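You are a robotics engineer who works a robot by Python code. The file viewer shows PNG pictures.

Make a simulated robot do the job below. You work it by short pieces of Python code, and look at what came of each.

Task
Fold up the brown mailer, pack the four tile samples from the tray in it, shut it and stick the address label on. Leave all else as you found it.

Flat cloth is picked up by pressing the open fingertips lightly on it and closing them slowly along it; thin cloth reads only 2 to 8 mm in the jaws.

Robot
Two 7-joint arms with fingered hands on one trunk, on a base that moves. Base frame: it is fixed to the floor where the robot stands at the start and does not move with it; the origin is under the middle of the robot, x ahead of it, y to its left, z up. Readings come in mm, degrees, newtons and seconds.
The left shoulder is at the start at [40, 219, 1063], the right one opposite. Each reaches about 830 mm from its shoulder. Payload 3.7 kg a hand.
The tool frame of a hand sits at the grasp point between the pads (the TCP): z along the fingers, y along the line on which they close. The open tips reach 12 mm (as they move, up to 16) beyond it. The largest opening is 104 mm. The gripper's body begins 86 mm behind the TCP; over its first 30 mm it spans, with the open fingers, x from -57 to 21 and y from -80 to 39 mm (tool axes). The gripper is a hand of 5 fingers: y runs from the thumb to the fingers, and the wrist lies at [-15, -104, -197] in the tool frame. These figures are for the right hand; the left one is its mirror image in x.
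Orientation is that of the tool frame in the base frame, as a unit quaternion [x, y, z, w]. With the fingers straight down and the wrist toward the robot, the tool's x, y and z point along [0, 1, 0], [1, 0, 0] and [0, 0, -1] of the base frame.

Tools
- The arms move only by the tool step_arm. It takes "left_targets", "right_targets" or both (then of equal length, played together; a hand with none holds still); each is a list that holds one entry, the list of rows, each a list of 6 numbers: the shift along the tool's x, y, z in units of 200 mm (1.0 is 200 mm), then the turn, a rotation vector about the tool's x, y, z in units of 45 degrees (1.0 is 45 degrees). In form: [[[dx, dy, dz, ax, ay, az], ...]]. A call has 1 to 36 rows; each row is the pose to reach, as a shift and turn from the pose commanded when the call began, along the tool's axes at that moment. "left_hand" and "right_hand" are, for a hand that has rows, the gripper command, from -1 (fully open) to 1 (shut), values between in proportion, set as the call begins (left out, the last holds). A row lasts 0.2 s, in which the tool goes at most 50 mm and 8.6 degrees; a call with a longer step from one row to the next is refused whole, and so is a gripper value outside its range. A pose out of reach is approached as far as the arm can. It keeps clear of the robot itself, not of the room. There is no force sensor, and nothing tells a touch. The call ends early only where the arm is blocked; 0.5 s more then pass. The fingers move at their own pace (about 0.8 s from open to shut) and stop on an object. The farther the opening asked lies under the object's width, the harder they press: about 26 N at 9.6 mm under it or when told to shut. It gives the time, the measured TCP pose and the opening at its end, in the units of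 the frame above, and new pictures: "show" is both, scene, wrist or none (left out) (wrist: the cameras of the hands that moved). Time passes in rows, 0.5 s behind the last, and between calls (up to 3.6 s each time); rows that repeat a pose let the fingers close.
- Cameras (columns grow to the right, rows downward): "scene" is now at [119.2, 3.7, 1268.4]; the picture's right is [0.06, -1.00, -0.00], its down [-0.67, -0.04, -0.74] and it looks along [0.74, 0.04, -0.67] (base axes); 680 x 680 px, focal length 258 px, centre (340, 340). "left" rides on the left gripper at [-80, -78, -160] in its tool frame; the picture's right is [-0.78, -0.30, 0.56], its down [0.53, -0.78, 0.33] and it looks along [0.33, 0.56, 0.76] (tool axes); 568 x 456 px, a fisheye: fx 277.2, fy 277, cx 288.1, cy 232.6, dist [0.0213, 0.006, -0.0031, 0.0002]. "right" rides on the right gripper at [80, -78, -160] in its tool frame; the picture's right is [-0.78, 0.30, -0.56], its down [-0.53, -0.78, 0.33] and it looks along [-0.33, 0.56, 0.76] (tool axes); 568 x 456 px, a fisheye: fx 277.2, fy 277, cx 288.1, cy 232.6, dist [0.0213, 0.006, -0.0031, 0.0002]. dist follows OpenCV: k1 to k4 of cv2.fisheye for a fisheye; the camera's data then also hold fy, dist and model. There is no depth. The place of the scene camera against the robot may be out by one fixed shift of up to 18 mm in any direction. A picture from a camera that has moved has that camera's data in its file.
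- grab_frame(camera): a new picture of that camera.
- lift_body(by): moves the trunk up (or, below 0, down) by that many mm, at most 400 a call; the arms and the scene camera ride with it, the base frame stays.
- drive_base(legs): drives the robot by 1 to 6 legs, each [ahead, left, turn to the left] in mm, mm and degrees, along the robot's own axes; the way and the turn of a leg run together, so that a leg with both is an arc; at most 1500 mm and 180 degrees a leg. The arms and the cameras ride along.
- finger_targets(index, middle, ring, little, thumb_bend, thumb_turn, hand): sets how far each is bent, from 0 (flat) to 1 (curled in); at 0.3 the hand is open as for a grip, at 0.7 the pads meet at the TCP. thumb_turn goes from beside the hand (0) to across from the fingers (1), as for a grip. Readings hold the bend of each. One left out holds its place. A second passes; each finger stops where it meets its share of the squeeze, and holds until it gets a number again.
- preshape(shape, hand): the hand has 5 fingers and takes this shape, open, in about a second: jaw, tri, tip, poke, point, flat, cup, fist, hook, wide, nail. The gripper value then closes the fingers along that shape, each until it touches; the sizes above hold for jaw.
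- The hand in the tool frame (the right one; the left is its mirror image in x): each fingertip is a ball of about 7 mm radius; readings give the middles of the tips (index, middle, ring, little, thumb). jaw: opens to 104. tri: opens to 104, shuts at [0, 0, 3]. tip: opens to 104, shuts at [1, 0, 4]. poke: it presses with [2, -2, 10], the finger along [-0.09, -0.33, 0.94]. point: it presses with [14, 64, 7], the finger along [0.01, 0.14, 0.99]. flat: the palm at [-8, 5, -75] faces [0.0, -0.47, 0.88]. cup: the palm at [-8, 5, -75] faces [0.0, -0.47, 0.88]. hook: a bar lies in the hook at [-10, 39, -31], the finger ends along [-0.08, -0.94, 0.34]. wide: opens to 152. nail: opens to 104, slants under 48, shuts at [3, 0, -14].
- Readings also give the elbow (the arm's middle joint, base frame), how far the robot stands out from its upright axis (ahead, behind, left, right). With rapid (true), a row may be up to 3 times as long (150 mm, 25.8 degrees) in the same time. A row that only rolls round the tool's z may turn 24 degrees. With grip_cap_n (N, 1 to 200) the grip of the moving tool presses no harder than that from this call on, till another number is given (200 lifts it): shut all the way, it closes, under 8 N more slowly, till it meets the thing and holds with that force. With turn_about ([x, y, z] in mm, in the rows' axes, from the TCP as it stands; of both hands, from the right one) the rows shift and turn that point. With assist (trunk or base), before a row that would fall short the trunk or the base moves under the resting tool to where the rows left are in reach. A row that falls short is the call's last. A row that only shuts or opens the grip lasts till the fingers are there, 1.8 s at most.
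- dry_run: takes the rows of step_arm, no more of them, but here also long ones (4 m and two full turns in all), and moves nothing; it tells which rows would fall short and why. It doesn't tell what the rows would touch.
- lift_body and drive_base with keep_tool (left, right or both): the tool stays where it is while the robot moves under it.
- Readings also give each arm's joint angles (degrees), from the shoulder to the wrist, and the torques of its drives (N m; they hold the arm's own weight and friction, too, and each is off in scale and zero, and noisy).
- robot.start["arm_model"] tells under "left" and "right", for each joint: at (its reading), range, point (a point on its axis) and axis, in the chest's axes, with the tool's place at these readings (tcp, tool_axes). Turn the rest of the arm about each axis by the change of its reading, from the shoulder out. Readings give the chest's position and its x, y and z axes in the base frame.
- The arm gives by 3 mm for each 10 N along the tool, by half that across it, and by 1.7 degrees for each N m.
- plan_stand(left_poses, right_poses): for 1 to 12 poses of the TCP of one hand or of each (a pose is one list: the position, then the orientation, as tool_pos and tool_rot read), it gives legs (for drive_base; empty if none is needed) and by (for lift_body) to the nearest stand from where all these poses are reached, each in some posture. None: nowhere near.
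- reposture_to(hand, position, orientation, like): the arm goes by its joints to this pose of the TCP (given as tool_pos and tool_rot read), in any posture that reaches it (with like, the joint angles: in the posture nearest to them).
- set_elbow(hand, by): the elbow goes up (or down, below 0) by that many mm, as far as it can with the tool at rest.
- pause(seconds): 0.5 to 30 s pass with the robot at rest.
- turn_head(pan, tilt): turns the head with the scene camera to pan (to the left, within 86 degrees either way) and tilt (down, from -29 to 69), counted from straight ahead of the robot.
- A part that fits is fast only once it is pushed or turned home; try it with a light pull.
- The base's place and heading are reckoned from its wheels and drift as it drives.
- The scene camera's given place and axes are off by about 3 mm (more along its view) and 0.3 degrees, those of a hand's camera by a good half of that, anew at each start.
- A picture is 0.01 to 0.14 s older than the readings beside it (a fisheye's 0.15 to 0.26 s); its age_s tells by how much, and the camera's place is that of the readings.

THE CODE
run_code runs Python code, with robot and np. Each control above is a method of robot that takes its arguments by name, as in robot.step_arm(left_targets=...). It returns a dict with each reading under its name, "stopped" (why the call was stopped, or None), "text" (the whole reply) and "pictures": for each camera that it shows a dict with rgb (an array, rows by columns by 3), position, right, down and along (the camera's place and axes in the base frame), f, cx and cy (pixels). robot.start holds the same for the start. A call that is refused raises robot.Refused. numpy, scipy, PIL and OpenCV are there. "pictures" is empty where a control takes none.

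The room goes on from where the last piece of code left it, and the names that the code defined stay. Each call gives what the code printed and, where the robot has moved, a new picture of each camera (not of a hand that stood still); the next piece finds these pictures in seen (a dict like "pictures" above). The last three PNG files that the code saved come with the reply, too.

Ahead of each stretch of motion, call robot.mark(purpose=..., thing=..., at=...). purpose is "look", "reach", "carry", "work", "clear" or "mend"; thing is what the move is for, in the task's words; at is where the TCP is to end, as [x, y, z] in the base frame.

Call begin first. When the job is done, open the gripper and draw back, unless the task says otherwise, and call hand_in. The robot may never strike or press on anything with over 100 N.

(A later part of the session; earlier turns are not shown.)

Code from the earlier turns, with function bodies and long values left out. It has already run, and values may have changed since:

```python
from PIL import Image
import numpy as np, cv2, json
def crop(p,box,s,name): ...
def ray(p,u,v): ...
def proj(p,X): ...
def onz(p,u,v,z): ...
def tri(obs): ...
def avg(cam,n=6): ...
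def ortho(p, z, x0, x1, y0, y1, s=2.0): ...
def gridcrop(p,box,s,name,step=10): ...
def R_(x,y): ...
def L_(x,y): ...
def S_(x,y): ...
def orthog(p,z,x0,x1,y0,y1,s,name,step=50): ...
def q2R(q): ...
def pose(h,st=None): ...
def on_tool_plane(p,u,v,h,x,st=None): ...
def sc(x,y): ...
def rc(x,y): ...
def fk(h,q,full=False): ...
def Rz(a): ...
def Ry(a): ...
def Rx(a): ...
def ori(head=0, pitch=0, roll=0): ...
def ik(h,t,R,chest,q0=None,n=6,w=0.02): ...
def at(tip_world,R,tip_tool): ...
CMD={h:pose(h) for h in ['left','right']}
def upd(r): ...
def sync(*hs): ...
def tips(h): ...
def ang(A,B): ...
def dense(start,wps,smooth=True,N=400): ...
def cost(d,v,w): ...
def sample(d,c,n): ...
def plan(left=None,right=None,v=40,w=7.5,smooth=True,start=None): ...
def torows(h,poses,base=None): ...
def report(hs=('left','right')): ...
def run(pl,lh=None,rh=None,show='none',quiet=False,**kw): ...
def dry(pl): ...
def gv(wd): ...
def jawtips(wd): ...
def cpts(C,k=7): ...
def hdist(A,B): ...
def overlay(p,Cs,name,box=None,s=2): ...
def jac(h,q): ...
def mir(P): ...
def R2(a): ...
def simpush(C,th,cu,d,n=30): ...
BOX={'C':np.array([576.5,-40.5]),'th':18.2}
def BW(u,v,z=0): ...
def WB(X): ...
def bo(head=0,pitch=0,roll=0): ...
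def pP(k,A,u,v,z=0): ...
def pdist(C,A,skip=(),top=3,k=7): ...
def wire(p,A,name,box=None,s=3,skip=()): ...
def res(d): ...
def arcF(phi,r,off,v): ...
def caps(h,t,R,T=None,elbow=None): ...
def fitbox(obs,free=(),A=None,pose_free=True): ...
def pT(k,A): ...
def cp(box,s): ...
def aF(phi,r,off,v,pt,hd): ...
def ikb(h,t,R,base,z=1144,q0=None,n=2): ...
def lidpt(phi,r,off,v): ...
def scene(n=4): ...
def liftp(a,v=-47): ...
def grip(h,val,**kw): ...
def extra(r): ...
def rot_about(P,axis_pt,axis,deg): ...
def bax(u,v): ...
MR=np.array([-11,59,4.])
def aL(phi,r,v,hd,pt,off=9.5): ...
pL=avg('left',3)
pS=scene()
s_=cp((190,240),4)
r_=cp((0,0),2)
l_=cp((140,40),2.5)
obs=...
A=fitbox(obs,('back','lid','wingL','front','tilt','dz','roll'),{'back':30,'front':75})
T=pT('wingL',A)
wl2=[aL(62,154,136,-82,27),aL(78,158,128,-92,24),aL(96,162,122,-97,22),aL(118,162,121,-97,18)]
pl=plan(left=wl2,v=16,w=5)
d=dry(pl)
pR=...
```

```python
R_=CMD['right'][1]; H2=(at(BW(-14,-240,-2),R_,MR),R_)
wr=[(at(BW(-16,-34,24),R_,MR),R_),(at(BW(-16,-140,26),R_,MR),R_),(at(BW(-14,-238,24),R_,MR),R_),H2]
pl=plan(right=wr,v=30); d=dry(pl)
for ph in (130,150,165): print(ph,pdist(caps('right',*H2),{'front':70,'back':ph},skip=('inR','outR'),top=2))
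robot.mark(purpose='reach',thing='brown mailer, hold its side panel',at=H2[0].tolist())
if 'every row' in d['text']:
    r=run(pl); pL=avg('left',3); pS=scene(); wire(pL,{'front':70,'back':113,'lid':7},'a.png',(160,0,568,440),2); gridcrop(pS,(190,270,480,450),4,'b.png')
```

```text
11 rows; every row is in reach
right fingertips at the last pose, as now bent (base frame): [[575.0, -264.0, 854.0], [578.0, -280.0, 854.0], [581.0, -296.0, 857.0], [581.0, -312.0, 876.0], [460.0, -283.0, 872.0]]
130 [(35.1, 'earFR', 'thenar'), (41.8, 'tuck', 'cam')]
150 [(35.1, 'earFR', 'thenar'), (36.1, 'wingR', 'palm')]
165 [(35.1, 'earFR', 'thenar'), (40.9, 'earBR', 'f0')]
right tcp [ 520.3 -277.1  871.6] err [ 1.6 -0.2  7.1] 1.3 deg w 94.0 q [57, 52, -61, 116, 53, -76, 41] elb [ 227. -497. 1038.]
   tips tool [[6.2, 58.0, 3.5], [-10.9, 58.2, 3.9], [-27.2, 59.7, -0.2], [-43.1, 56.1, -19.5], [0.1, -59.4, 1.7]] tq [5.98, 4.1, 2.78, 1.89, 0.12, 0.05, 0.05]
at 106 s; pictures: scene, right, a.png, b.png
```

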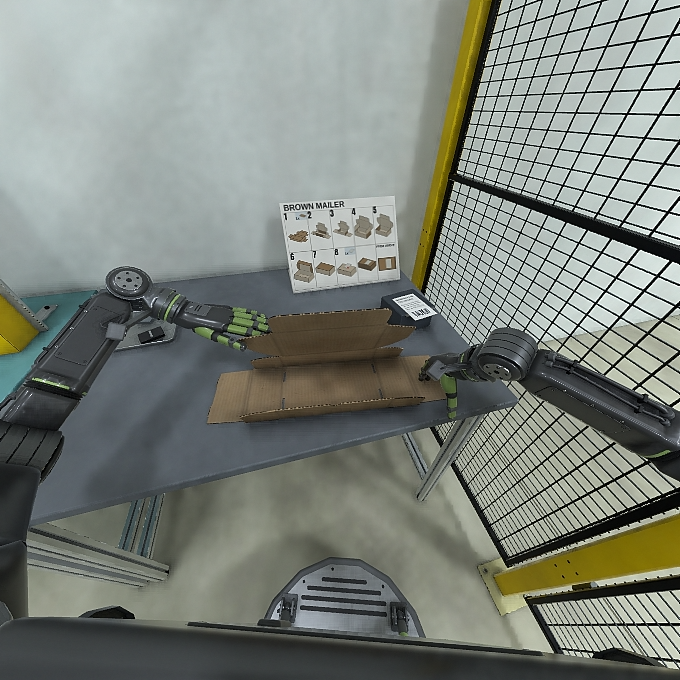

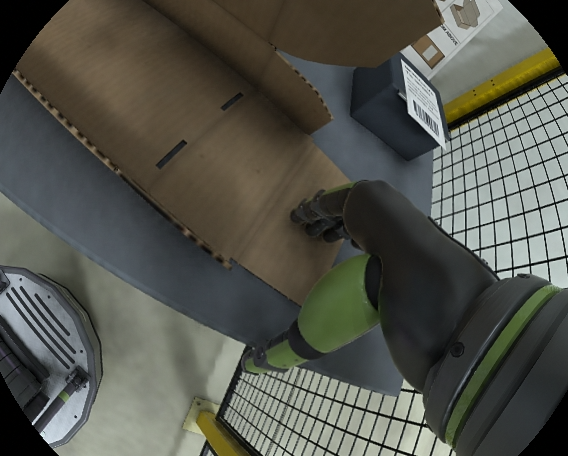

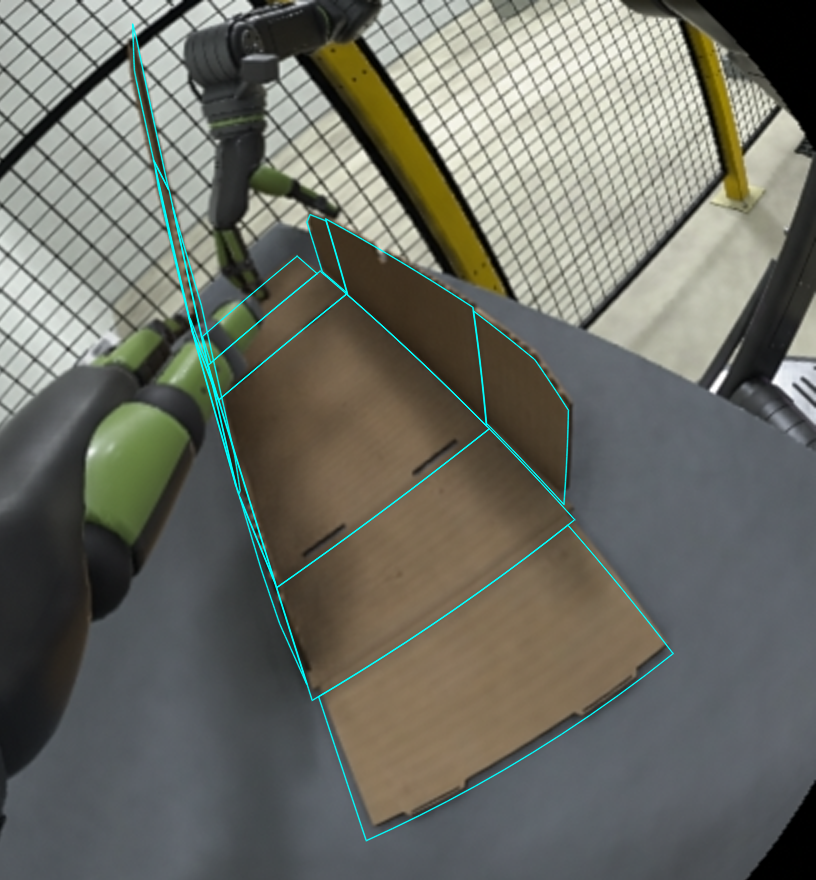

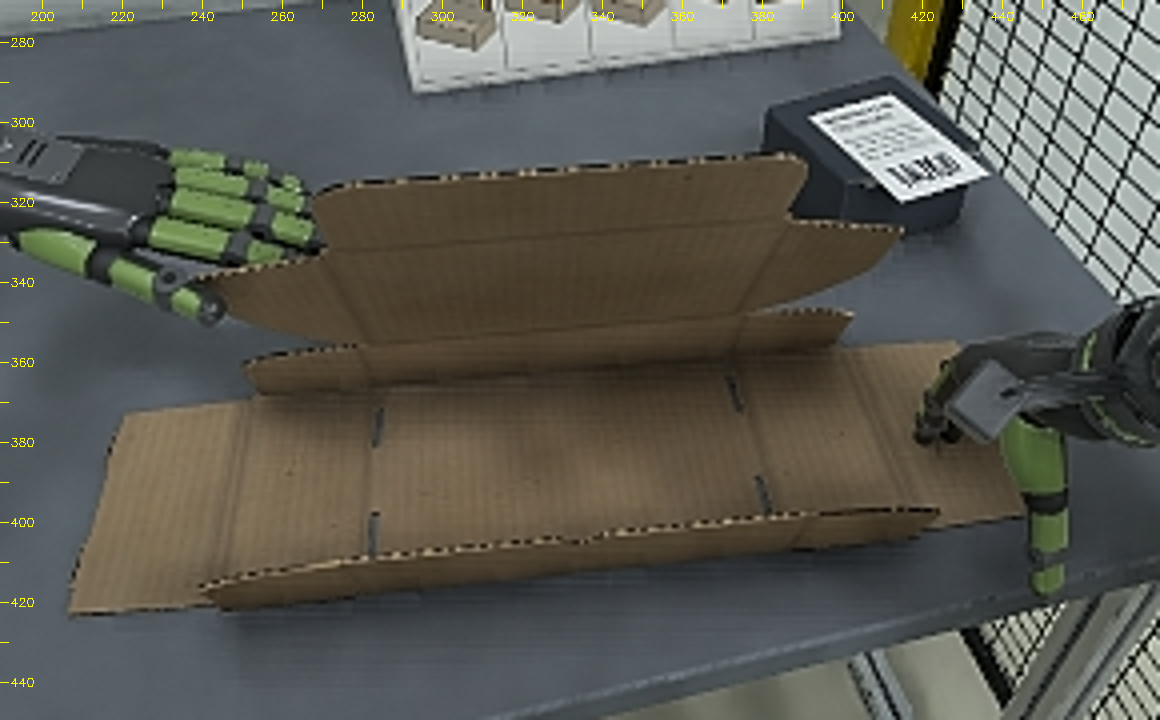

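```python
wl3=[aL(132,160,120,-96,15),aL(148,156,118,-94,12),aL(162,152,116,-92,9)]
pl=plan(left=wl3,v=16,w=5); d=dry(pl)
robot.mark(purpose='work',thing='brown mailer, back wall',at=wl3[-1][0].tolist())
if 'every row' in d['text']:
    r=run(pl); pR=avg('right',2); pS=scene(); wire(pR,{'front':66,'back':155,'lid':7},'a.png',(0,0,460,330),2); gridcrop(pS,(190,300,480,480),4,'b.png')
```

```text
9 rows; every row is in reach
left fingertips at the last pose, as now bent (base frame): [[527.0, 74.0, 912.0], [549.0, 63.0, 909.0], [571.0, 71.0, 912.0], [594.0, 94.0, 921.0], [499.0, 117.0, 928.0]]
left tcp [540.7 164.7 877.4] err [-2.7  0.3  4.1] 1.8 deg w 0.4 q [29, 61, -28, 102, 107, -74, -60] elb [ 316.  454. 1012.]
   tips tool [[-10.9, 98.7, -28.7], [11.1, 107.3, -21.0], [31.7, 97.5, -23.5], [54.3, 74.8, -36.5], [-41.2, 54.9, -45.8]] tq [3.9, 8.81, 3.86, 0.53, -0.41, -0.76, -0.22]
at 111 s; pictures: scene, left, a.png, b.png
```

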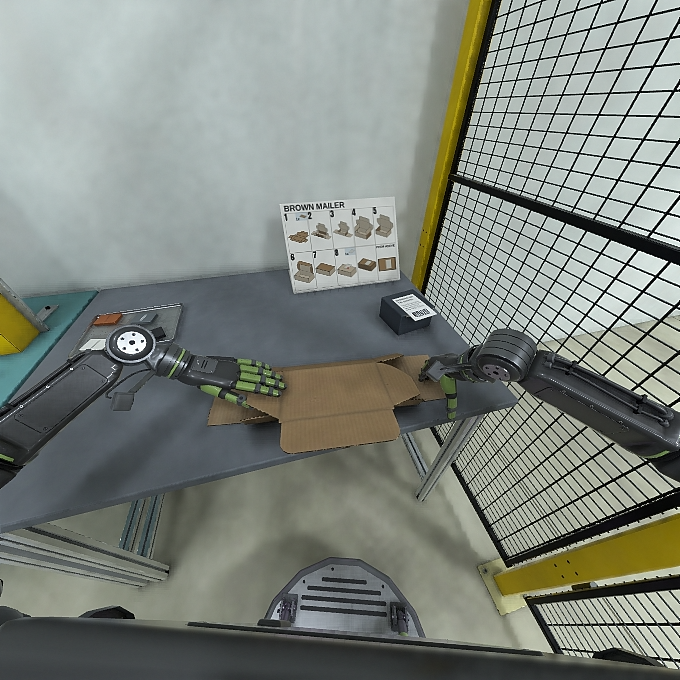

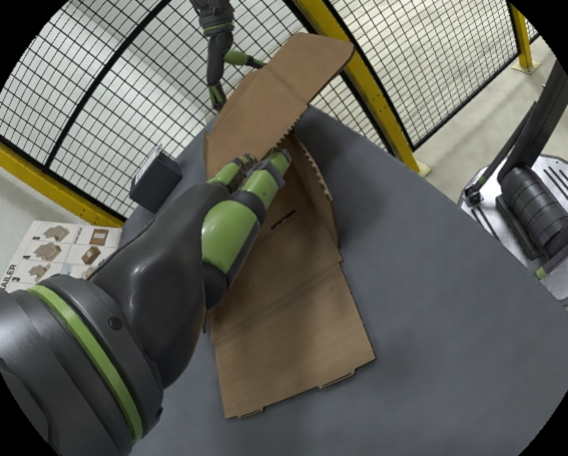

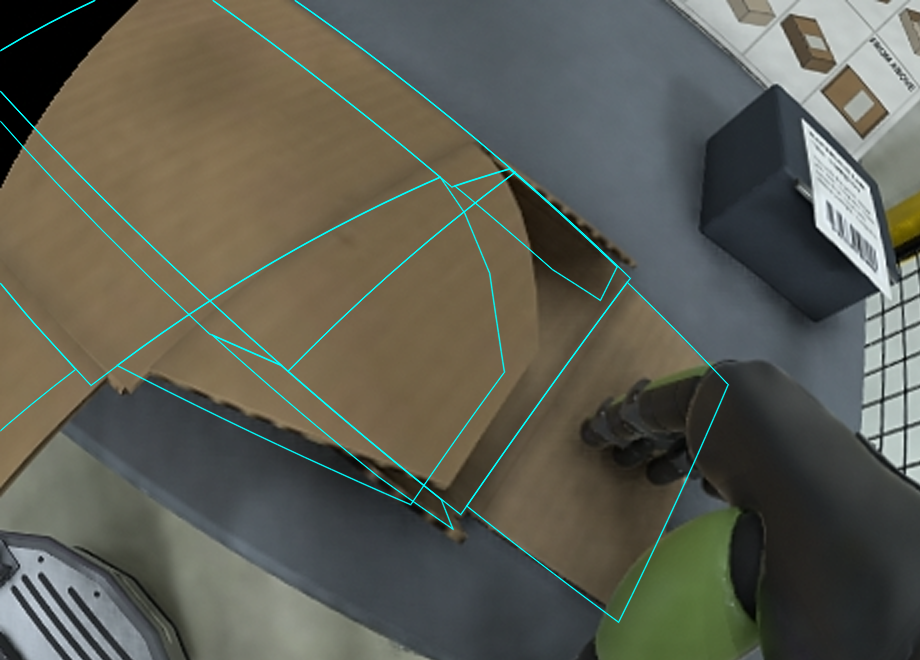

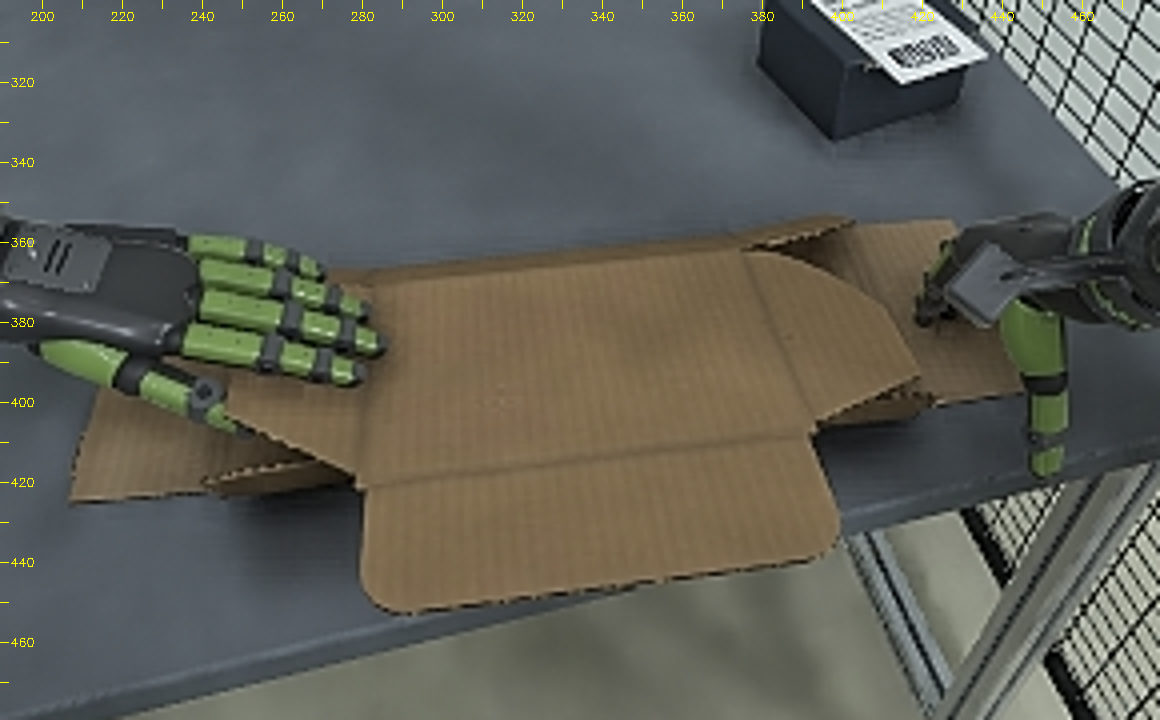

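```python
pL=avg('left',2)
s_=cp((190,300),4); r_=cp((0,0),2)
obs=[(pS,s_(70,503),'inL',(-72,273)),(pS,s_(950,221),'inR',(72,-273)),(pS,s_(919,376),'wingR',(271,-174)),(pS,s_(818,432),'lid',(299,-108)),(pS,s_(356,487),'lid',(299,108)),(pS,s_(745,250),'back',(151,-110)),(pS,s_(853,221),'earBR',(134,-188)),(pS,s_(203,484),'earFL',(-132,188)),(pS,s_(934,400),'earFR',(-132,-188)),
(pR,r_(443,488),'wingR',(271,-174)),(pR,r_(124,394),'lid',(299,-108)),(pR,r_(476,142),'back',(151,-110)),(pR,r_(634,265),'earBR',(134,-188)),(pR,r_(464,540),'earFR',(-132,-188)),(pL,(225,418),'inL',(72,273)),(pL,(375,359),'inL',(-72,273)),(pL,(308,105),'lid',(299,106))]
A=fitbox(obs,('back','lid','front','tuck'),{'back':135,'lid':30,'front':65})
T=pT('lid',A); print('tips in lid frame',((tips('left')-T[:3,3])@T[:3,:3]).round(0))
```

```text
C [589.5 -42.7] th 1.1 {'back': 139.4, 'lid': 32.1, 'front': 64.1, 'tuck': 0.0} res [ 0.8  1.9  0.3 -0.6  1.8  1.2  0.1  1.6  2.4  1.9  0.1 -0.1  1.8  3.3
  0.9  1.   3.  -0.5 -1.1  1.1  1.3 -1.8  0.8 -1.6 -2.2  3.7 -0.4 -0.7
 -1.9  4.2  2.  -1.6 -3.8  2.7]
tips in lid frame [[233. 118.  -9.]
 [211. 106.  -6.]
 [191. 115. -10.]
 [168. 139. -22.]
 [262. 166. -13.]]
at 113 s; pictures: none, as the robot has not moved
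```

```python
wl4=[aL(146,135,112,-95,6),aL(132,100,106,-100,3),aL(128,72,102,-103,0),aL(140,62,100,-103,0),aL(155,62,100,-102,2,8),aL(167,62,100,-101,4,7)]
for w_,ph,ld in zip(wl4,(132,126,126,140,155,165),(22,14,12,10,3,-8)): print(ph,pdist(caps('left',*w_),{'front':68,'back':ph,'lid':ld,'wingL':12},top=3))
pl=plan(left=wl4,v=12,w=5); d=dry(pl)
robot.mark(purpose='work',thing='brown mailer, back wall',at=wl4[-1][0].tolist())
if 'every row' in d['text']:
    r=run(pl); print(WB(tips('left')).round(0)); pR=avg('right',2); pS=scene(); wire(pR,{'front':64,'back':160,'lid':0},'a.png',(0,0,460,330),2); gridcrop(pS,(190,300,480,480),4,'b.png')
```

```text
132 [(-3.5, 'lid', 'f0'), (-3.4, 'wingL', 'f0'), (22.6, 'back', 'f2')]
126 [(0.5, 'lid', 'f0'), (3.0, 'wingL', 'f0'), (10.1, 'back', 'f1')]
126 [(1.1, 'back', 'f0'), (1.1, 'lid', 'f0'), (6.4, 'wingL', 'f0')]
140 [(4.5, 'back', 'f0'), (7.5, 'lid', 'f0'), (12.3, 'wingL', 'f0')]
155 [(3.9, 'back', 'f0'), (7.9, 'lid', 'f0'), (12.6, 'wingL', 'f0')]
165 [(-0.5, 'back', 'f1'), (6.5, 'lid', 'f0'), (11.2, 'earBL', 'f0')]
18 rows; every row is in reach
left fingertips at the last pose, as now bent (base frame): [[603.0, 56.0, 877.0], [624.0, 42.0, 872.0], [647.0, 48.0, 876.0], [673.0, 67.0, 888.0], [582.0, 101.0, 897.0]]
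left tcp [634.4 146.9 857.4] err [ 1.8 -0.  11.4] 4.7 deg w 0.4 q [48, 43, -36, 74, 98, -87, -74] elb [389. 374. 998.]
   tips tool [[-13.3, 99.5, -30.2], [11.2, 111.3, -26.1], [32.8, 102.4, -30.4], [56.0, 75.5, -37.5], [-41.2, 54.9, -45.8]] tq [1.21, 2.45, -2.03, 0.49, -1.64, -1.74, 0.56]
[[ 17.  99.  47.]
 [ 38.  82.  45.]
 [ 61.  88.  49.]
 [ 89. 111.  53.]
 [ -2. 150.  55.]]
at 120 s; pictures: scene, left, a.png, b.png
```

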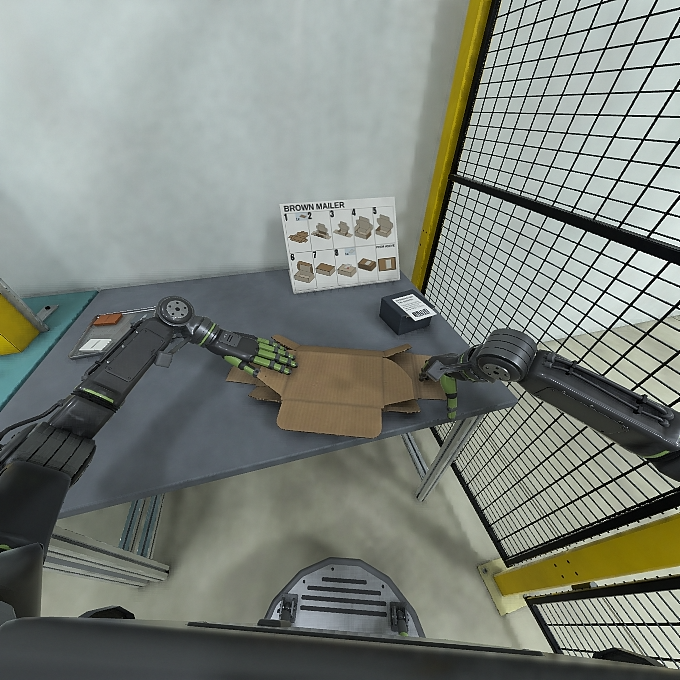

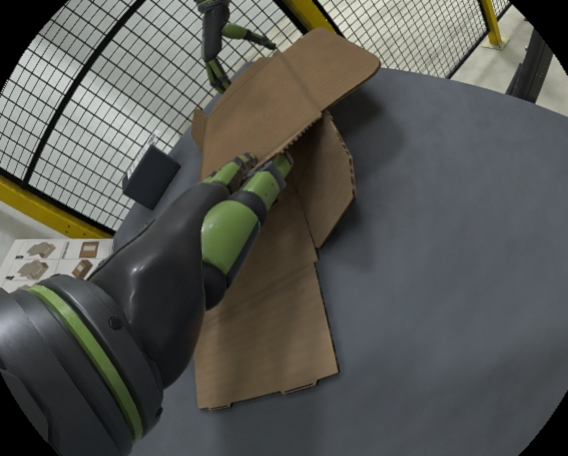

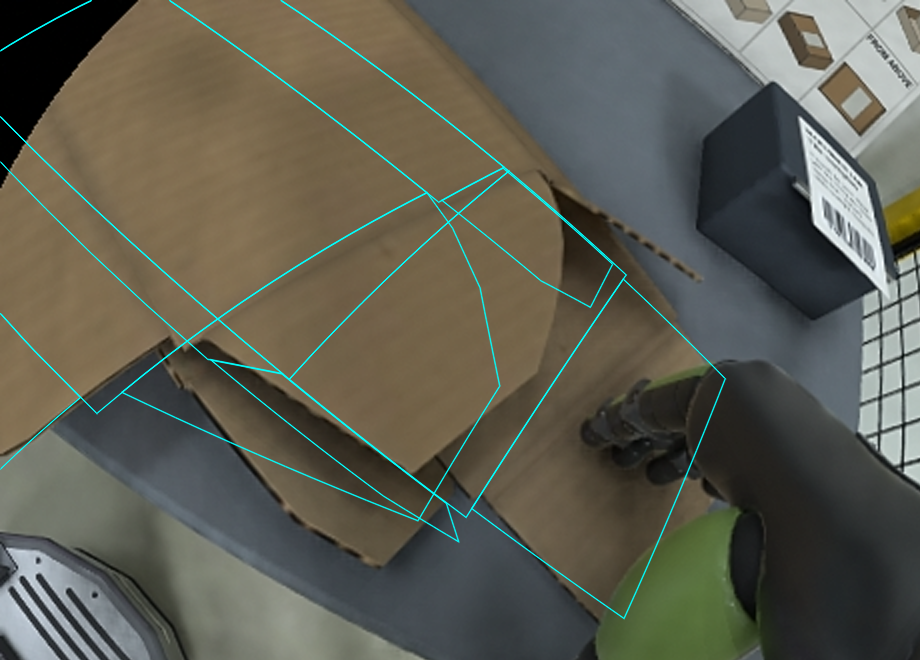

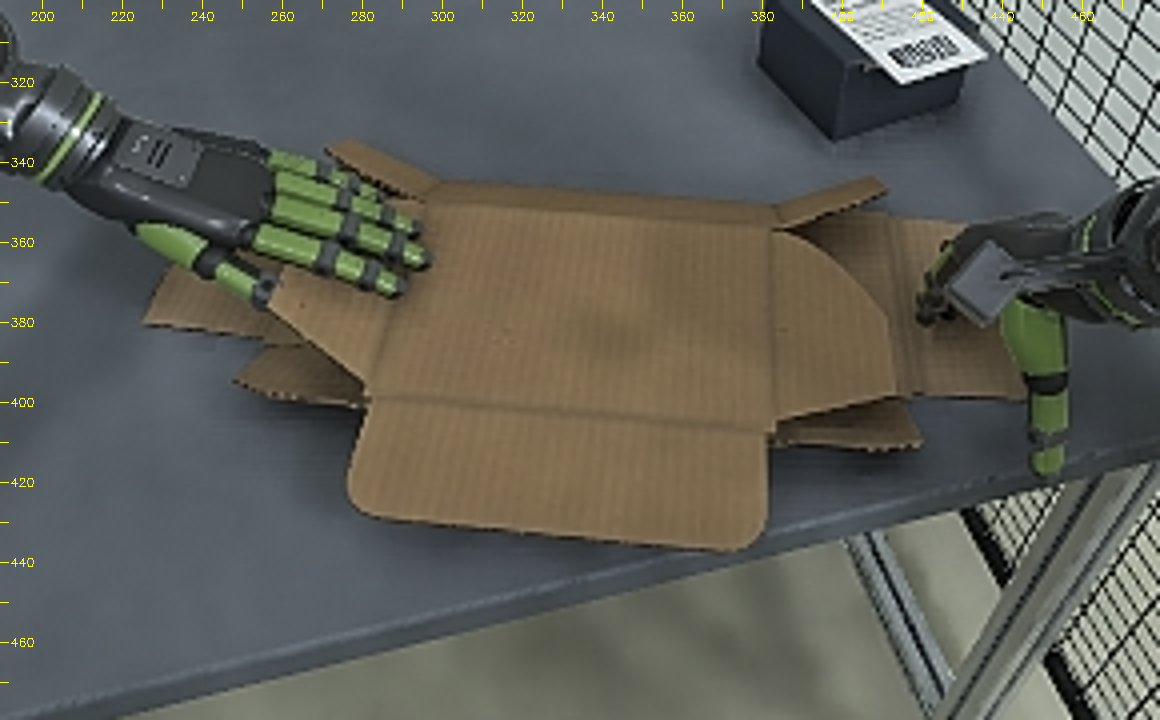

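```python
pL=avg('left',2)
obs=[(pS,s_(143,324),'inL',(-72,273)),(pS,s_(896,395),'wingR',(271,-174)),(pS,s_(775,433),'lid',(299,-108)),(pS,s_(364,397),'lid',(299,108)),(pS,s_(778,229),'back',(151,-110)),(pS,s_(888,190),'earBR',(134,-188)),(pS,s_(325,151),'earBL',(134,188)),(pS,s_(233,381),'earFL',(-132,188)),(pS,s_(922,444),'earFR',(-132,-188)),
(pR,r_(413,473),'wingR',(271,-174)),(pR,r_(185,350),'lid',(299,-108)),(pR,r_(541,173),'back',(151,-110)),(pR,r_(701,279),'earBR',(134,-188)),(pR,r_(383,566),'earFR',(-132,-188)),(pL,(197,408),'inL',(72,273)),(pL,(338,372),'inL',(-72,273)),(pL,(322,112),'lid',(299,106))]
A=fitbox(obs,('back','lid','front','tuck'),{'back':125,'lid':60,'front':40})
T=pT('lid',A); print('tips in lid frame',((tips('left')-T[:3,3])@T[:3,:3]).round(0)); print(WB(tips('right')).round(0))
```

```text
C [642.5 -66.9] th -12.6 {'back': 142.0, 'lid': 41.3, 'front': 30.5, 'tuck': 0.0} res [  0.9   1.9   1.2   0.3   0.8  -0.3   2.6   0.1  -0.3  -2.    2.5   9.1
  -1.2   8.7   1.5   1.    1.6  -0.    0.9   0.2   3.5  -1.4   5.1  -5.6
 -14.3  16.2   0.4   0.1   1.5   6.6   4.8   1.   -8.1   6.8]
tips in lid frame [[232. 112.  -6.]
 [207. 101.  -3.]
 [186. 112.  -5.]
 [164. 141.  -8.]
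 [262. 157. -15.]]
[[ -22. -210.    6.]
 [ -16. -224.    5.]
 [ -10. -241.    9.]
 [  -6. -256.   29.]
 [-131. -253.   21.]]
at 122 s; pictures: none, as the robot has not moved
```

```python
A=fitbox(obs,('back','lid','front','earBR','earBL','earFR','earFL','wingR'),{'back':125,'lid':60,'front':40})
T=pT('lid',A); print('tips in lid frame',((tips('left')-T[:3,3])@T[:3,:3]).round(0))
wire(pR,A,'a.png',(0,0,460,330),2); wire(pS,A,'b.png',(190,300,480,480),4)
```

```text
C [643.7 -67.9] th -12.6 {'back': 148.1, 'lid': 32.4, 'front': 39.8, 'earBR': -19.5, 'earBL': -22.0, 'earFR': -8.0, 'earFL': -5.9, 'wingR': -7.9} res [ 1.4  1.3  2.2 -0.7  1.2  0.9  2.3  1.1 -0.3  0.7  1.9  1.7  1.2  0.5
  2.  -0.1  1.5  0.1  0.2  0.5 -1.6  1.9 -0.9  1.   1.1 -0.1 -0.1 -0.
  0.4  6.   2.   1.1 -5.9  3.1]
tips in lid frame [[229. 113.  -8.]
 [204. 102.  -6.]
 [183. 112. -10.]
 [161. 141. -13.]
 [260. 158. -16.]]
at 122 s; pictures: a.png, b.png
```

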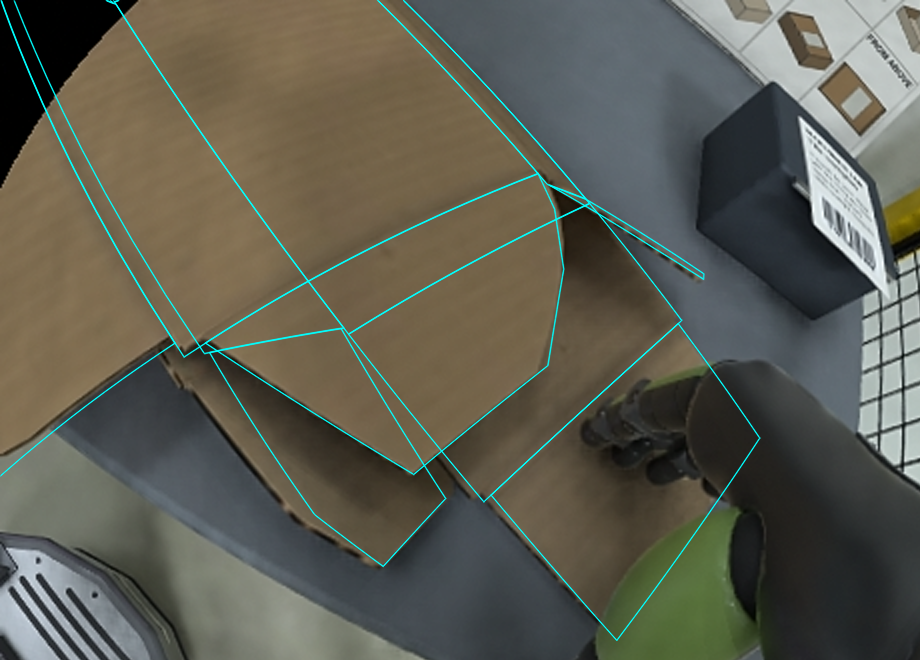

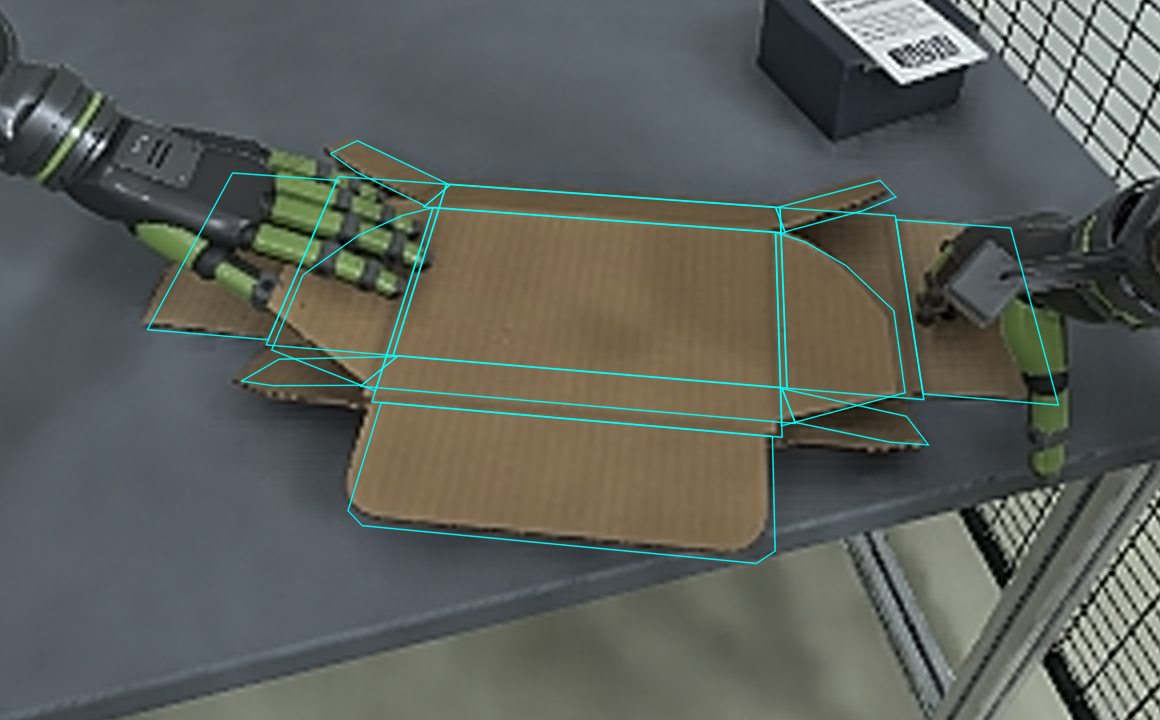

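```python
Pv=tips('right')[1][:2].copy(); C0=BOX['C'].copy(); th0=BOX['th']; IF=np.array([-11.5,97.5,-26.])
def setth(d): BOX['C']=Pv+R2(d)@(C0-Pv); BOX['th']=th0+d
wl=[]
for d_,bk,ld,hd,pt in [(2,140,26,-89,4),(9,128,20,-92,10),(15,112,17,-96,16),(16,92,14,-98,20),(16,72,12,-92,22)]:
    setth(d_); R=bo(hd,pt); wl.append((at(pP('lid',{'back':bk,'lid':ld},229,115,-9.5),R,IF),R)); print(WB(wl[-1][0]+R@IF).round(0))
pl=plan(left=wl,v=16,w=5); d=dry(pl)
robot.mark(purpose='mend',thing='brown mailer, let the lid rise',at=wl[-1][0].tolist())
if 'every row' in d['text']:
    r=run(pl); pR=avg('right',2); pS=scene(); pL=avg('left',2); gridcrop(pS,(190,250,480,460),4,'b.png')
```

```text
[-55. 115.  76.]
[-31. 115. 108.]
[  6. 115. 136.]
[ 61. 115. 153.]
[117. 115. 148.]
15 rows; every row is in reach
left fingertips at the last pose, as now bent (base frame): [[690.0, 65.0, 1000.0], [712.0, 54.0, 999.0], [734.0, 66.0, 998.0], [757.0, 90.0, 1003.0], [660.0, 109.0, 1004.0]]
left tcp [699.4 145.  941.4] err [-2.   0.6 -0.2] 0.0 deg w 0.4 q [58, 39, -30, 58, 105, -88, -72] elb [ 423.  352. 1026.]
   tips tool [[-12.1, 95.9, -24.4], [11.4, 106.5, -19.9], [32.6, 98.0, -23.2], [55.2, 75.5, -36.1], [-40.9, 56.6, -47.3]] tq [12.73, 4.99, 5.34, 2.44, 1.08, -0.02, -0.05]
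at 128 s; pictures: scene, right, left, b.png
```

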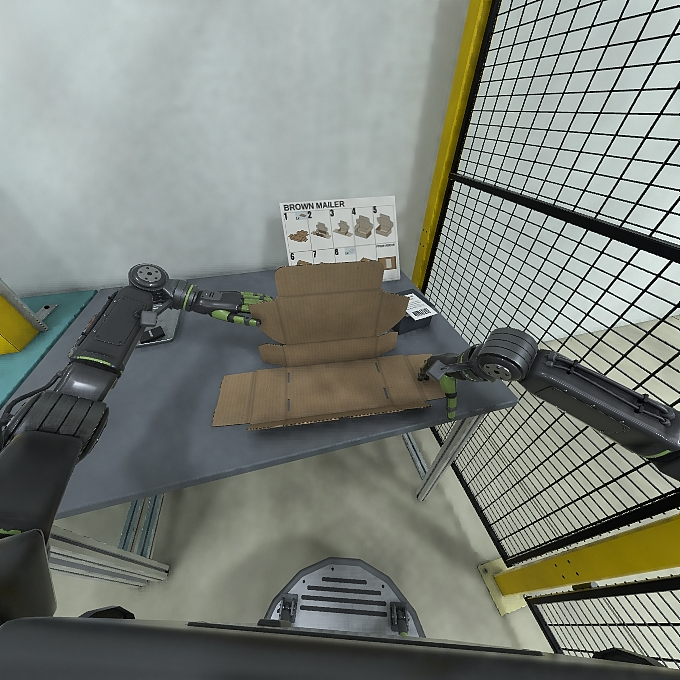

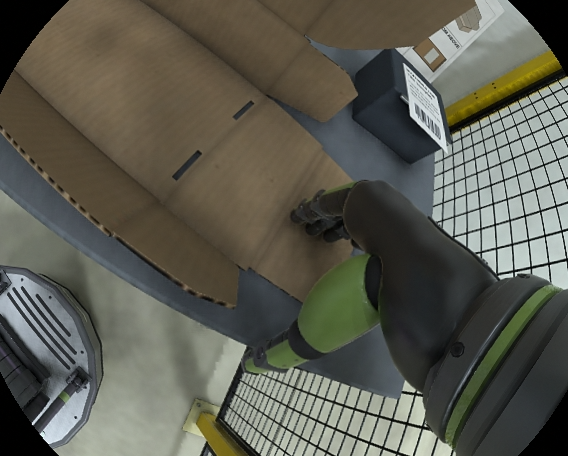

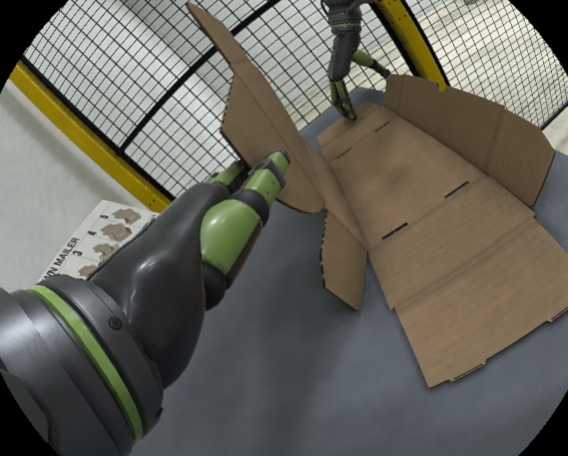

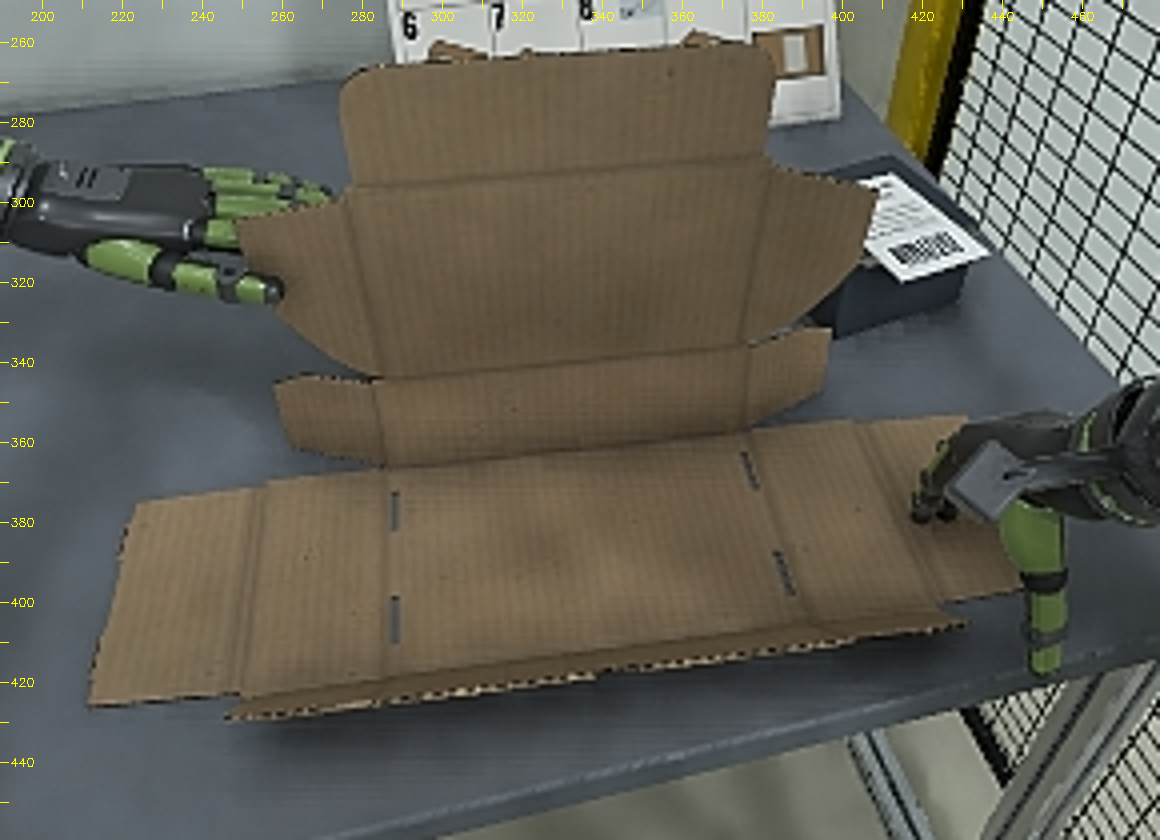

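```python
s_=cp((190,250),4)
obs=[(pS,s_(395,511),'base',(40,113.5)),(pS,s_(395,620),'base',(-40,113.5)),(pS,s_(750,470),'base',(40,-113.5)),(pS,s_(785,574),'base',(-40,-113.5)),(pS,s_(88,707),'inL',(-72,273)),(pS,s_(274,382),'earBL',(134,188)),(pS,s_(830,327),'earBR',(134,-188)),(pS,s_(384,377),'back',(151,110)),(pS,s_(747,343),'back',(151,-110)),(pS,s_(236,221),'wingL',(271,174)),(pS,s_(879,192),'wingR',(271,-174)),(pS,s_(350,190),'lid',(299,106)),(pS,s_(768,156),'lid',(299,-106)),(pS,s_(224,718),'earFL',(-132,188)),(pS,s_(968,623),'earFR',(-132,-188)),
(pR,(243.5,110),'base',(40,-113.5)),(pR,(187,165),'base',(-40,-113.5)),(pR,(358,94),'earBR',(134,-188)),(pR,(324,123),'earBR',(78,-188)),(pR,(306,35),'back',(151,-110)),(pR,(236,307),'earFR',(-132,-188)),(pR,(111,231),'front',(-149,-115)),
(pL,(395,231),'base',(40,113.5)),(pL,(457,190),'base',(-40,113.5)),(pL,(428,387),'inL',(72,273)),(pL,(360,310),'earBL',(78,188)),(pL,(326,288),'earBL',(134,188)),(pL,(325,208),'back',(151,110)),(pL,(221,129),'wingL',(271,174)),(pL,(235,72),'lid',(299,106)),(pL,(189,4),'tuck',(367,99)),(pL,(555,150),'earFL',(-132,188))]
A=fitbox(obs,('back','lid','front','earBR','earBL','earFR','earFL','wingR','wingL','tuck'),{'back':72,'lid':10,'front':45})
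T=pT('wingL',A); print('tips in wing frame',((tips('left')-T[:3,3])@T[:3,:3]).round(0))
```

```text
C [588.6 -55.1] th 1.7 {'back': 81.8, 'lid': 17.2, 'front': 50.6, 'earBR': -24.7, 'earBL': -21.7, 'earFR': -1.3, 'earFL': -1.2, 'wingR': 0.3, 'wingL': -14.0, 'tuck': 0.8} res [ 1.4  0.9  1.6  0.8  1.1  1.1  1.1  0.2  1.9  1.6  1.   1.   0.5  0.3
  1.5 -0.2 -1.3 -0.4  0.5  0.3  1.3 -0.6  2.   0.4  0.8  0.7  2.4  0.7
  2.4 -0.2  0.1  0.4  0.9  0.   0.2 -1.4 -2.1  1.2  0.8 -0.  -0.6 -0.6
 -1.1 -0.6  0.2 -0.3 -0.3 -0.9 -0.1  1.1  3.3  2.7 -2.4  0.6 -5.6 -0.5
 -2.3 -3.7 -5.9 -6.8 -4.7 -6.7 -0.7 -0.6]
tips in wing frame [[219. 124. -26.]
 [215. 118. -51.]
 [211. 132. -69.]
 [211. 162. -85.]
 [230. 161.  12.]]
at 128 s; pictures: none, as the robot has not moved
```

```python
AS=dict(A); AS['wingL']=-5
def wallpt(phi,r,v): return arcF(phi,r,1.25,v)
IF=np.array([-11.5,96.3,-24.9]); MF=np.array([10.6,106,-19.])
Rg=bo(9,30); G=(wallpt(50.6,33,-32),Rg); zg=Rg[:,2]
R_=CMD['right'][1]
wr=[(CMD['right'][0]+[0,0,55],R_),(BW(-105,-160,105),bo(6,10)),(G[0]-zg*55+[-8,0,0],Rg),G]
Re=bo(-95,-4)
wl=[(CMD['left'][0]+bax(8,25),CMD['left'][1]),(at(BW(128,205,130),bo(-92,14),IF),bo(-92,14)),(at(BW(122,200,45),Re,IF),Re),(at(BW(118,165,27),Re,IF),Re)]
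pl=plan(left=wl,right=wr,v=30); d=dry(pl)
print([pdist(caps('left',*a),AS,top=1)[0] for a in pl['left']]); print([pdist(caps('right',*a,jawtips(42)),AS,top=1)[0] for a in pl['right']])
```

```text
13 rows; right hand would fall short: row 8, 9, 10 (row 8: joint 4 at its end (1 is at the shoulder); short by 27.0 mm and 4.0 degrees; another posture of the arm reaches the last pose; with assist the robot looks for a place from which the rows are in reach)
left fingertips at the last pose, as now bent (base frame): [[700.0, 114.0, 880.0], [722.0, 103.0, 875.0], [745.0, 109.0, 880.0], [768.0, 130.0, 893.0], [674.0, 153.0, 906.0]]
right fingertips at the last pose, as now bent (base frame): [[541.0, -74.0, 906.0], [546.0, -90.0, 906.0], [548.0, -106.0, 910.0], [538.0, -124.0, 924.0], [442.0, -98.0, 849.0]]
[(-8.7, 'wingL', 'th'), (2.9, 'wingL', 'th'), (21.4, 'wingL', 'th'), (30.1, 'wingL', 'f0'), (37.1, 'wingL', 'f0'), (46.2, 'wingL', 'f0'), (48.5, 'wingL', 'f0'), (39.3, 'earBL', 'f0'), (20.5, 'earBL', 'f0'), (12.0, 'earBL', 'f0'), (3.4, 'earBL', 'f0'), (0.8, 'earBL', 'f0'), (0.2, 'earBL', 'f0')]
[(3.9, 'inR', 'f1'), (26.0, 'earFR', 'th'), (35.1, 'earFR', 'th'), (37.3, 'earFR', 'th'), (35.1, 'earFR', 'th'), (33.0, 'earFR', 'th'), (27.2, 'front', 'th'), (24.1, 'front', 'th'), (22.3, 'front', 'th'), (22.0, 'front', 'th'), (16.0, 'front', 'f0'), (15.2, 'front', 'thenar'), (5.9, 'front', 'thenar')]
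at 130 s; pictures: scene
```

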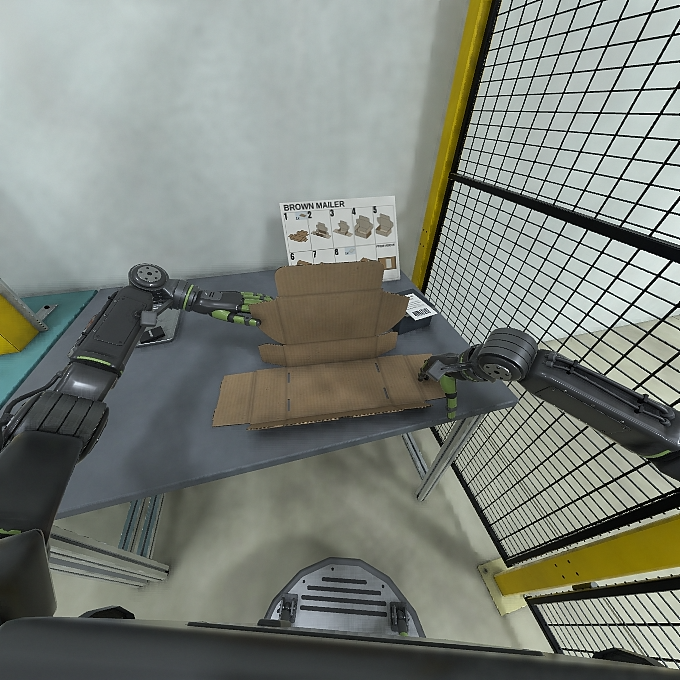

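```python
Rg=bo(9,17); G=(wallpt(50.6,34,-32),Rg)
wr=[(CMD['right'][0]+[0,0,55],R_),(BW(-100,-160,100),bo(6,0)),(BW(-111,-36,84),bo(9,6)),(BW(-110,-32,52),bo(9,12)),G]
wl[-1]=(at(BW(123,168,27),Re,IF),Re)
pl=plan(left=wl,right=wr,v=28); d=dry(pl)
print([pdist(caps('right',*a,jawtips(50)),AS,top=1)[0] for a in pl['right']])
robot.mark(purpose='reach',thing='brown mailer, front wall and back ear',at=G[0].tolist())
if 'every row' in d['text']:
    r=run(pl,rh=gv(50)); r=grip('right',1,grip_cap_n=22)
```

```text
13 rows; every row is in reach
left fingertips at the last pose, as now bent (base frame): [[705.0, 117.0, 880.0], [727.0, 106.0, 875.0], [750.0, 112.0, 880.0], [773.0, 133.0, 893.0], [679.0, 156.0, 906.0]]
right fingertips at the last pose, as now bent (base frame): [[545.0, -73.0, 895.0], [550.0, -89.0, 894.0], [552.0, -105.0, 898.0], [546.0, -122.0, 915.0], [436.0, -99.0, 862.0]]
[(2.7, 'inR', 'f1'), (25.7, 'earFR', 'th'), (34.3, 'earFR', 'th'), (36.0, 'earFR', 'th'), (34.6, 'earFR', 'th'), (33.7, 'earFR', 'th'), (29.7, 'front', 'th'), (27.7, 'front', 'th'), (25.2, 'front', 'th'), (18.7, 'front', 'th'), (10.5, 'front', 'th'), (12.3, 'front', 'th'), (2.0, 'front', 'thenar')]
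left tcp [722.6 212.1 862.8] err [-1.3 -1.3 -0.4] 0.3 deg w 0.4 q [67, 35, -45, 42, 88, -92, -84] elb [ 447.  324. 1056.]
   tips tool [[-12.1, 95.9, -24.4], [11.4, 106.5, -19.9], [32.6, 98.0, -23.2], [55.2, 75.5, -36.1], [-40.1, 56.2, -47.0]] tq [14.41, 3.24, 4.63, 1.43, 0.81, -0.26, -0.12]
right tcp [491.6 -89.  880.5] err [0.6 0.9 0.7] 0.1 deg w 48.7 q [54, 32, -80, 133, 9, -85, 71] elb [ 295. -417.  988.]
   tips tool [[5.7, 32.0, 4.0], [-11.3, 32.3, 4.1], [-27.6, 32.5, 1.2], [-43.1, 33.0, -11.6], [-0.3, -32.5, 3.1]] tq [9.57, 1.68, 5.15, 4.92, -0.57, 0.58, -0.04]
right width 0.0 [[6.4, 4.1, 4.4], [-12.3, 1.9, 2.8], [-27.1, 0.0, 0.5], [-43.9, 0.7, -11.8], [1.7, -9.1, 1.9]] None
at 138 s; pictures: scene, right, left
```

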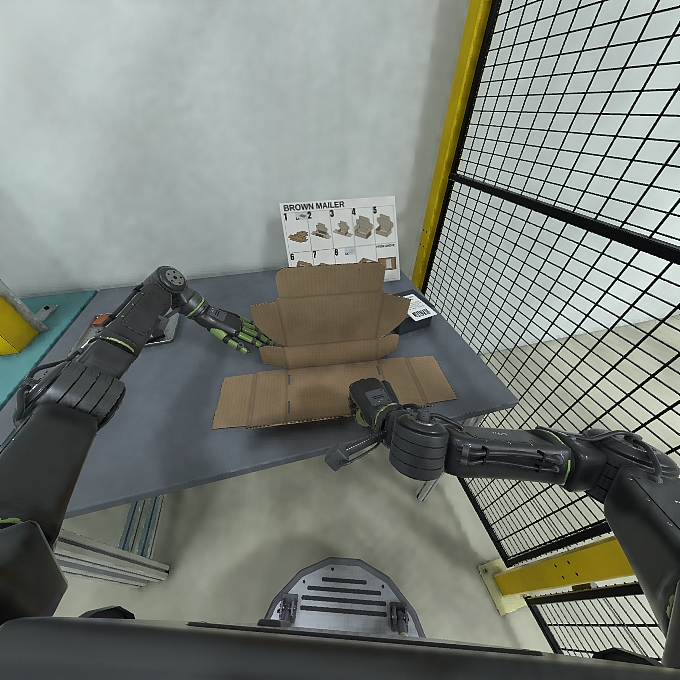

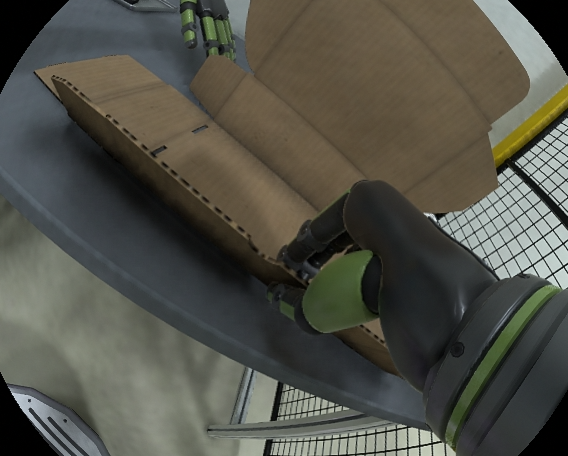

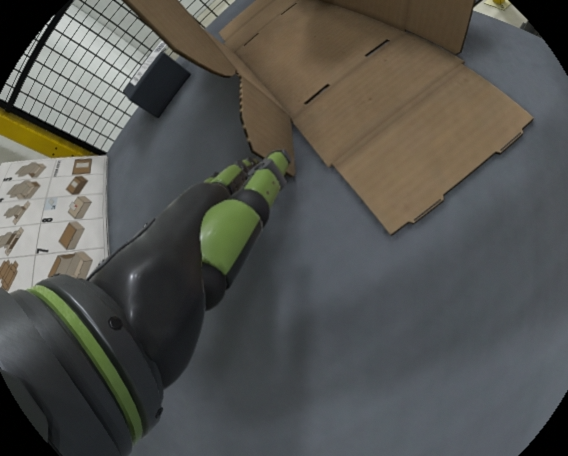

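```python
pR=avg('right',3); pL=avg('left',3); pS=scene()
obs=[(pR,(200,129),'base',(40,113.5)),(pR,(129,54),'inL',(72,273)),(pR,(34,71),'inL',(-72,273)),(pR,(189,86),'earBL',(78,188)),(pR,(253,74),'back',(151,110)),(pR,(53,77),'earFL',(-132,188)),(pR,(108,117),'front',(-149,115)),(pR,(497,186),'wingR',(271,-174)),(pR,(490,128),'lid',(299,-106)),
(pL,(316.5,94),'base',(40,113.5)),(pL,(377,49),'base',(-40,113.5)),(pL,(391,234),'inL',(72,273)),(pL,(533,121),'inL',(-72,273)),(pL,(295,175),'earBL',(78,188)),(pL,(238,74),'back',(151,110)),(pS,(212,429),'inL',(-72,273)),(pS,(457,397),'inR',(-72,-273)),(pS,(432,356),'inR',(72,-273)),(pS,(251,305),'wingL',(271,174)),(pS,(409,298),'wingR',(271,-174))]
A=fitbox(obs,('back','lid','front','earBL','wingL','tilt'),AS)
T=pT('front',A); print('tcp in wall frame',((pose('right')[0]-T[:3,3])@T[:3,:3]).round(1))
a_=A['front']+A['tilt']; Pc=pP('base',A,-76,0); d_=88-a_
def turnF(f): 
    P=rot_about(CMD['right'],Pc,bax(0,1),d_*f); return (P[0]+(BW(-76,0,0)-Pc)*min(1,2*f)+[0,0,-6*f],P[1])
wr=[turnF(.5),turnF(1)]; print(d_,WB(wr[-1][0]),pdist(caps('right',*wr[-1]),{**A,'tilt':0,'front':88},skip=('front','base'),top=2))
pl=plan(right=wr,v=8,w=5); d=dry(pl)
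robot.mark(purpose='work',thing='brown mailer, front wall upright',at=wr[-1][0].tolist())
if 'every row' in d['text']: r=run(pl)
```

```text
C [584.4 -54.4] th 1.1 {'back': 85.3, 'lid': 10.6, 'front': 58.3, 'earBR': -24.7, 'earBL': -22.3, 'earFR': -1.3, 'earFL': -1.2, 'wingR': 0.3, 'wingL': -21.1, 'tuck': 0.8, 'tilt': -0.8} res [-0.4 -0.  -0.3  0.6 -1.3  1.4 -1.6  0.8  0.1  0.3 -0.7  0.7  1.7  1.
  2.9 -0.9  0.2 -3.  -0.1  0.2  0.2 -0.6 -3.   3.6  2.8 -3.8  0.6  3.
 -3.6 -3.6  0.8  1.3  0.   2.9  0.4 -0.5 -0.9 -0.7  2.4  1. ]
tcp in wall frame [-111.5  -32.     1.5]
30.490587434509635 [-77.5522033  -33.65149353  27.03637195] [(30.3, 'earFR', 'f3'), (45.4, 'outR', 'f3')]
8 rows; every row is in reach
right fingertips at the last pose, as now bent (base frame): [[509.0, -82.0, 878.0], [511.0, -100.0, 878.0], [512.0, -115.0, 880.0], [518.0, -131.0, 890.0], [498.0, -88.0, 882.0]]
right tcp [509.5 -88.4 885.4] err [1.9 1.2 4.1] 0.8 deg w 0.0 q [64, 24, -69, 112, 52, -90, 59] elb [ 335. -392. 1023.]
   tips tool [[5.5, 3.5, 2.8], [-12.3, 1.9, 2.8], [-26.4, -1.0, -0.5], [-43.9, 0.7, -11.8], [1.3, -9.4, 1.7]] tq [9.09, 0.49, 3.4, 2.51, 0.31, -0.21, -0.13]
at 140 s; pictures: scene, right
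```

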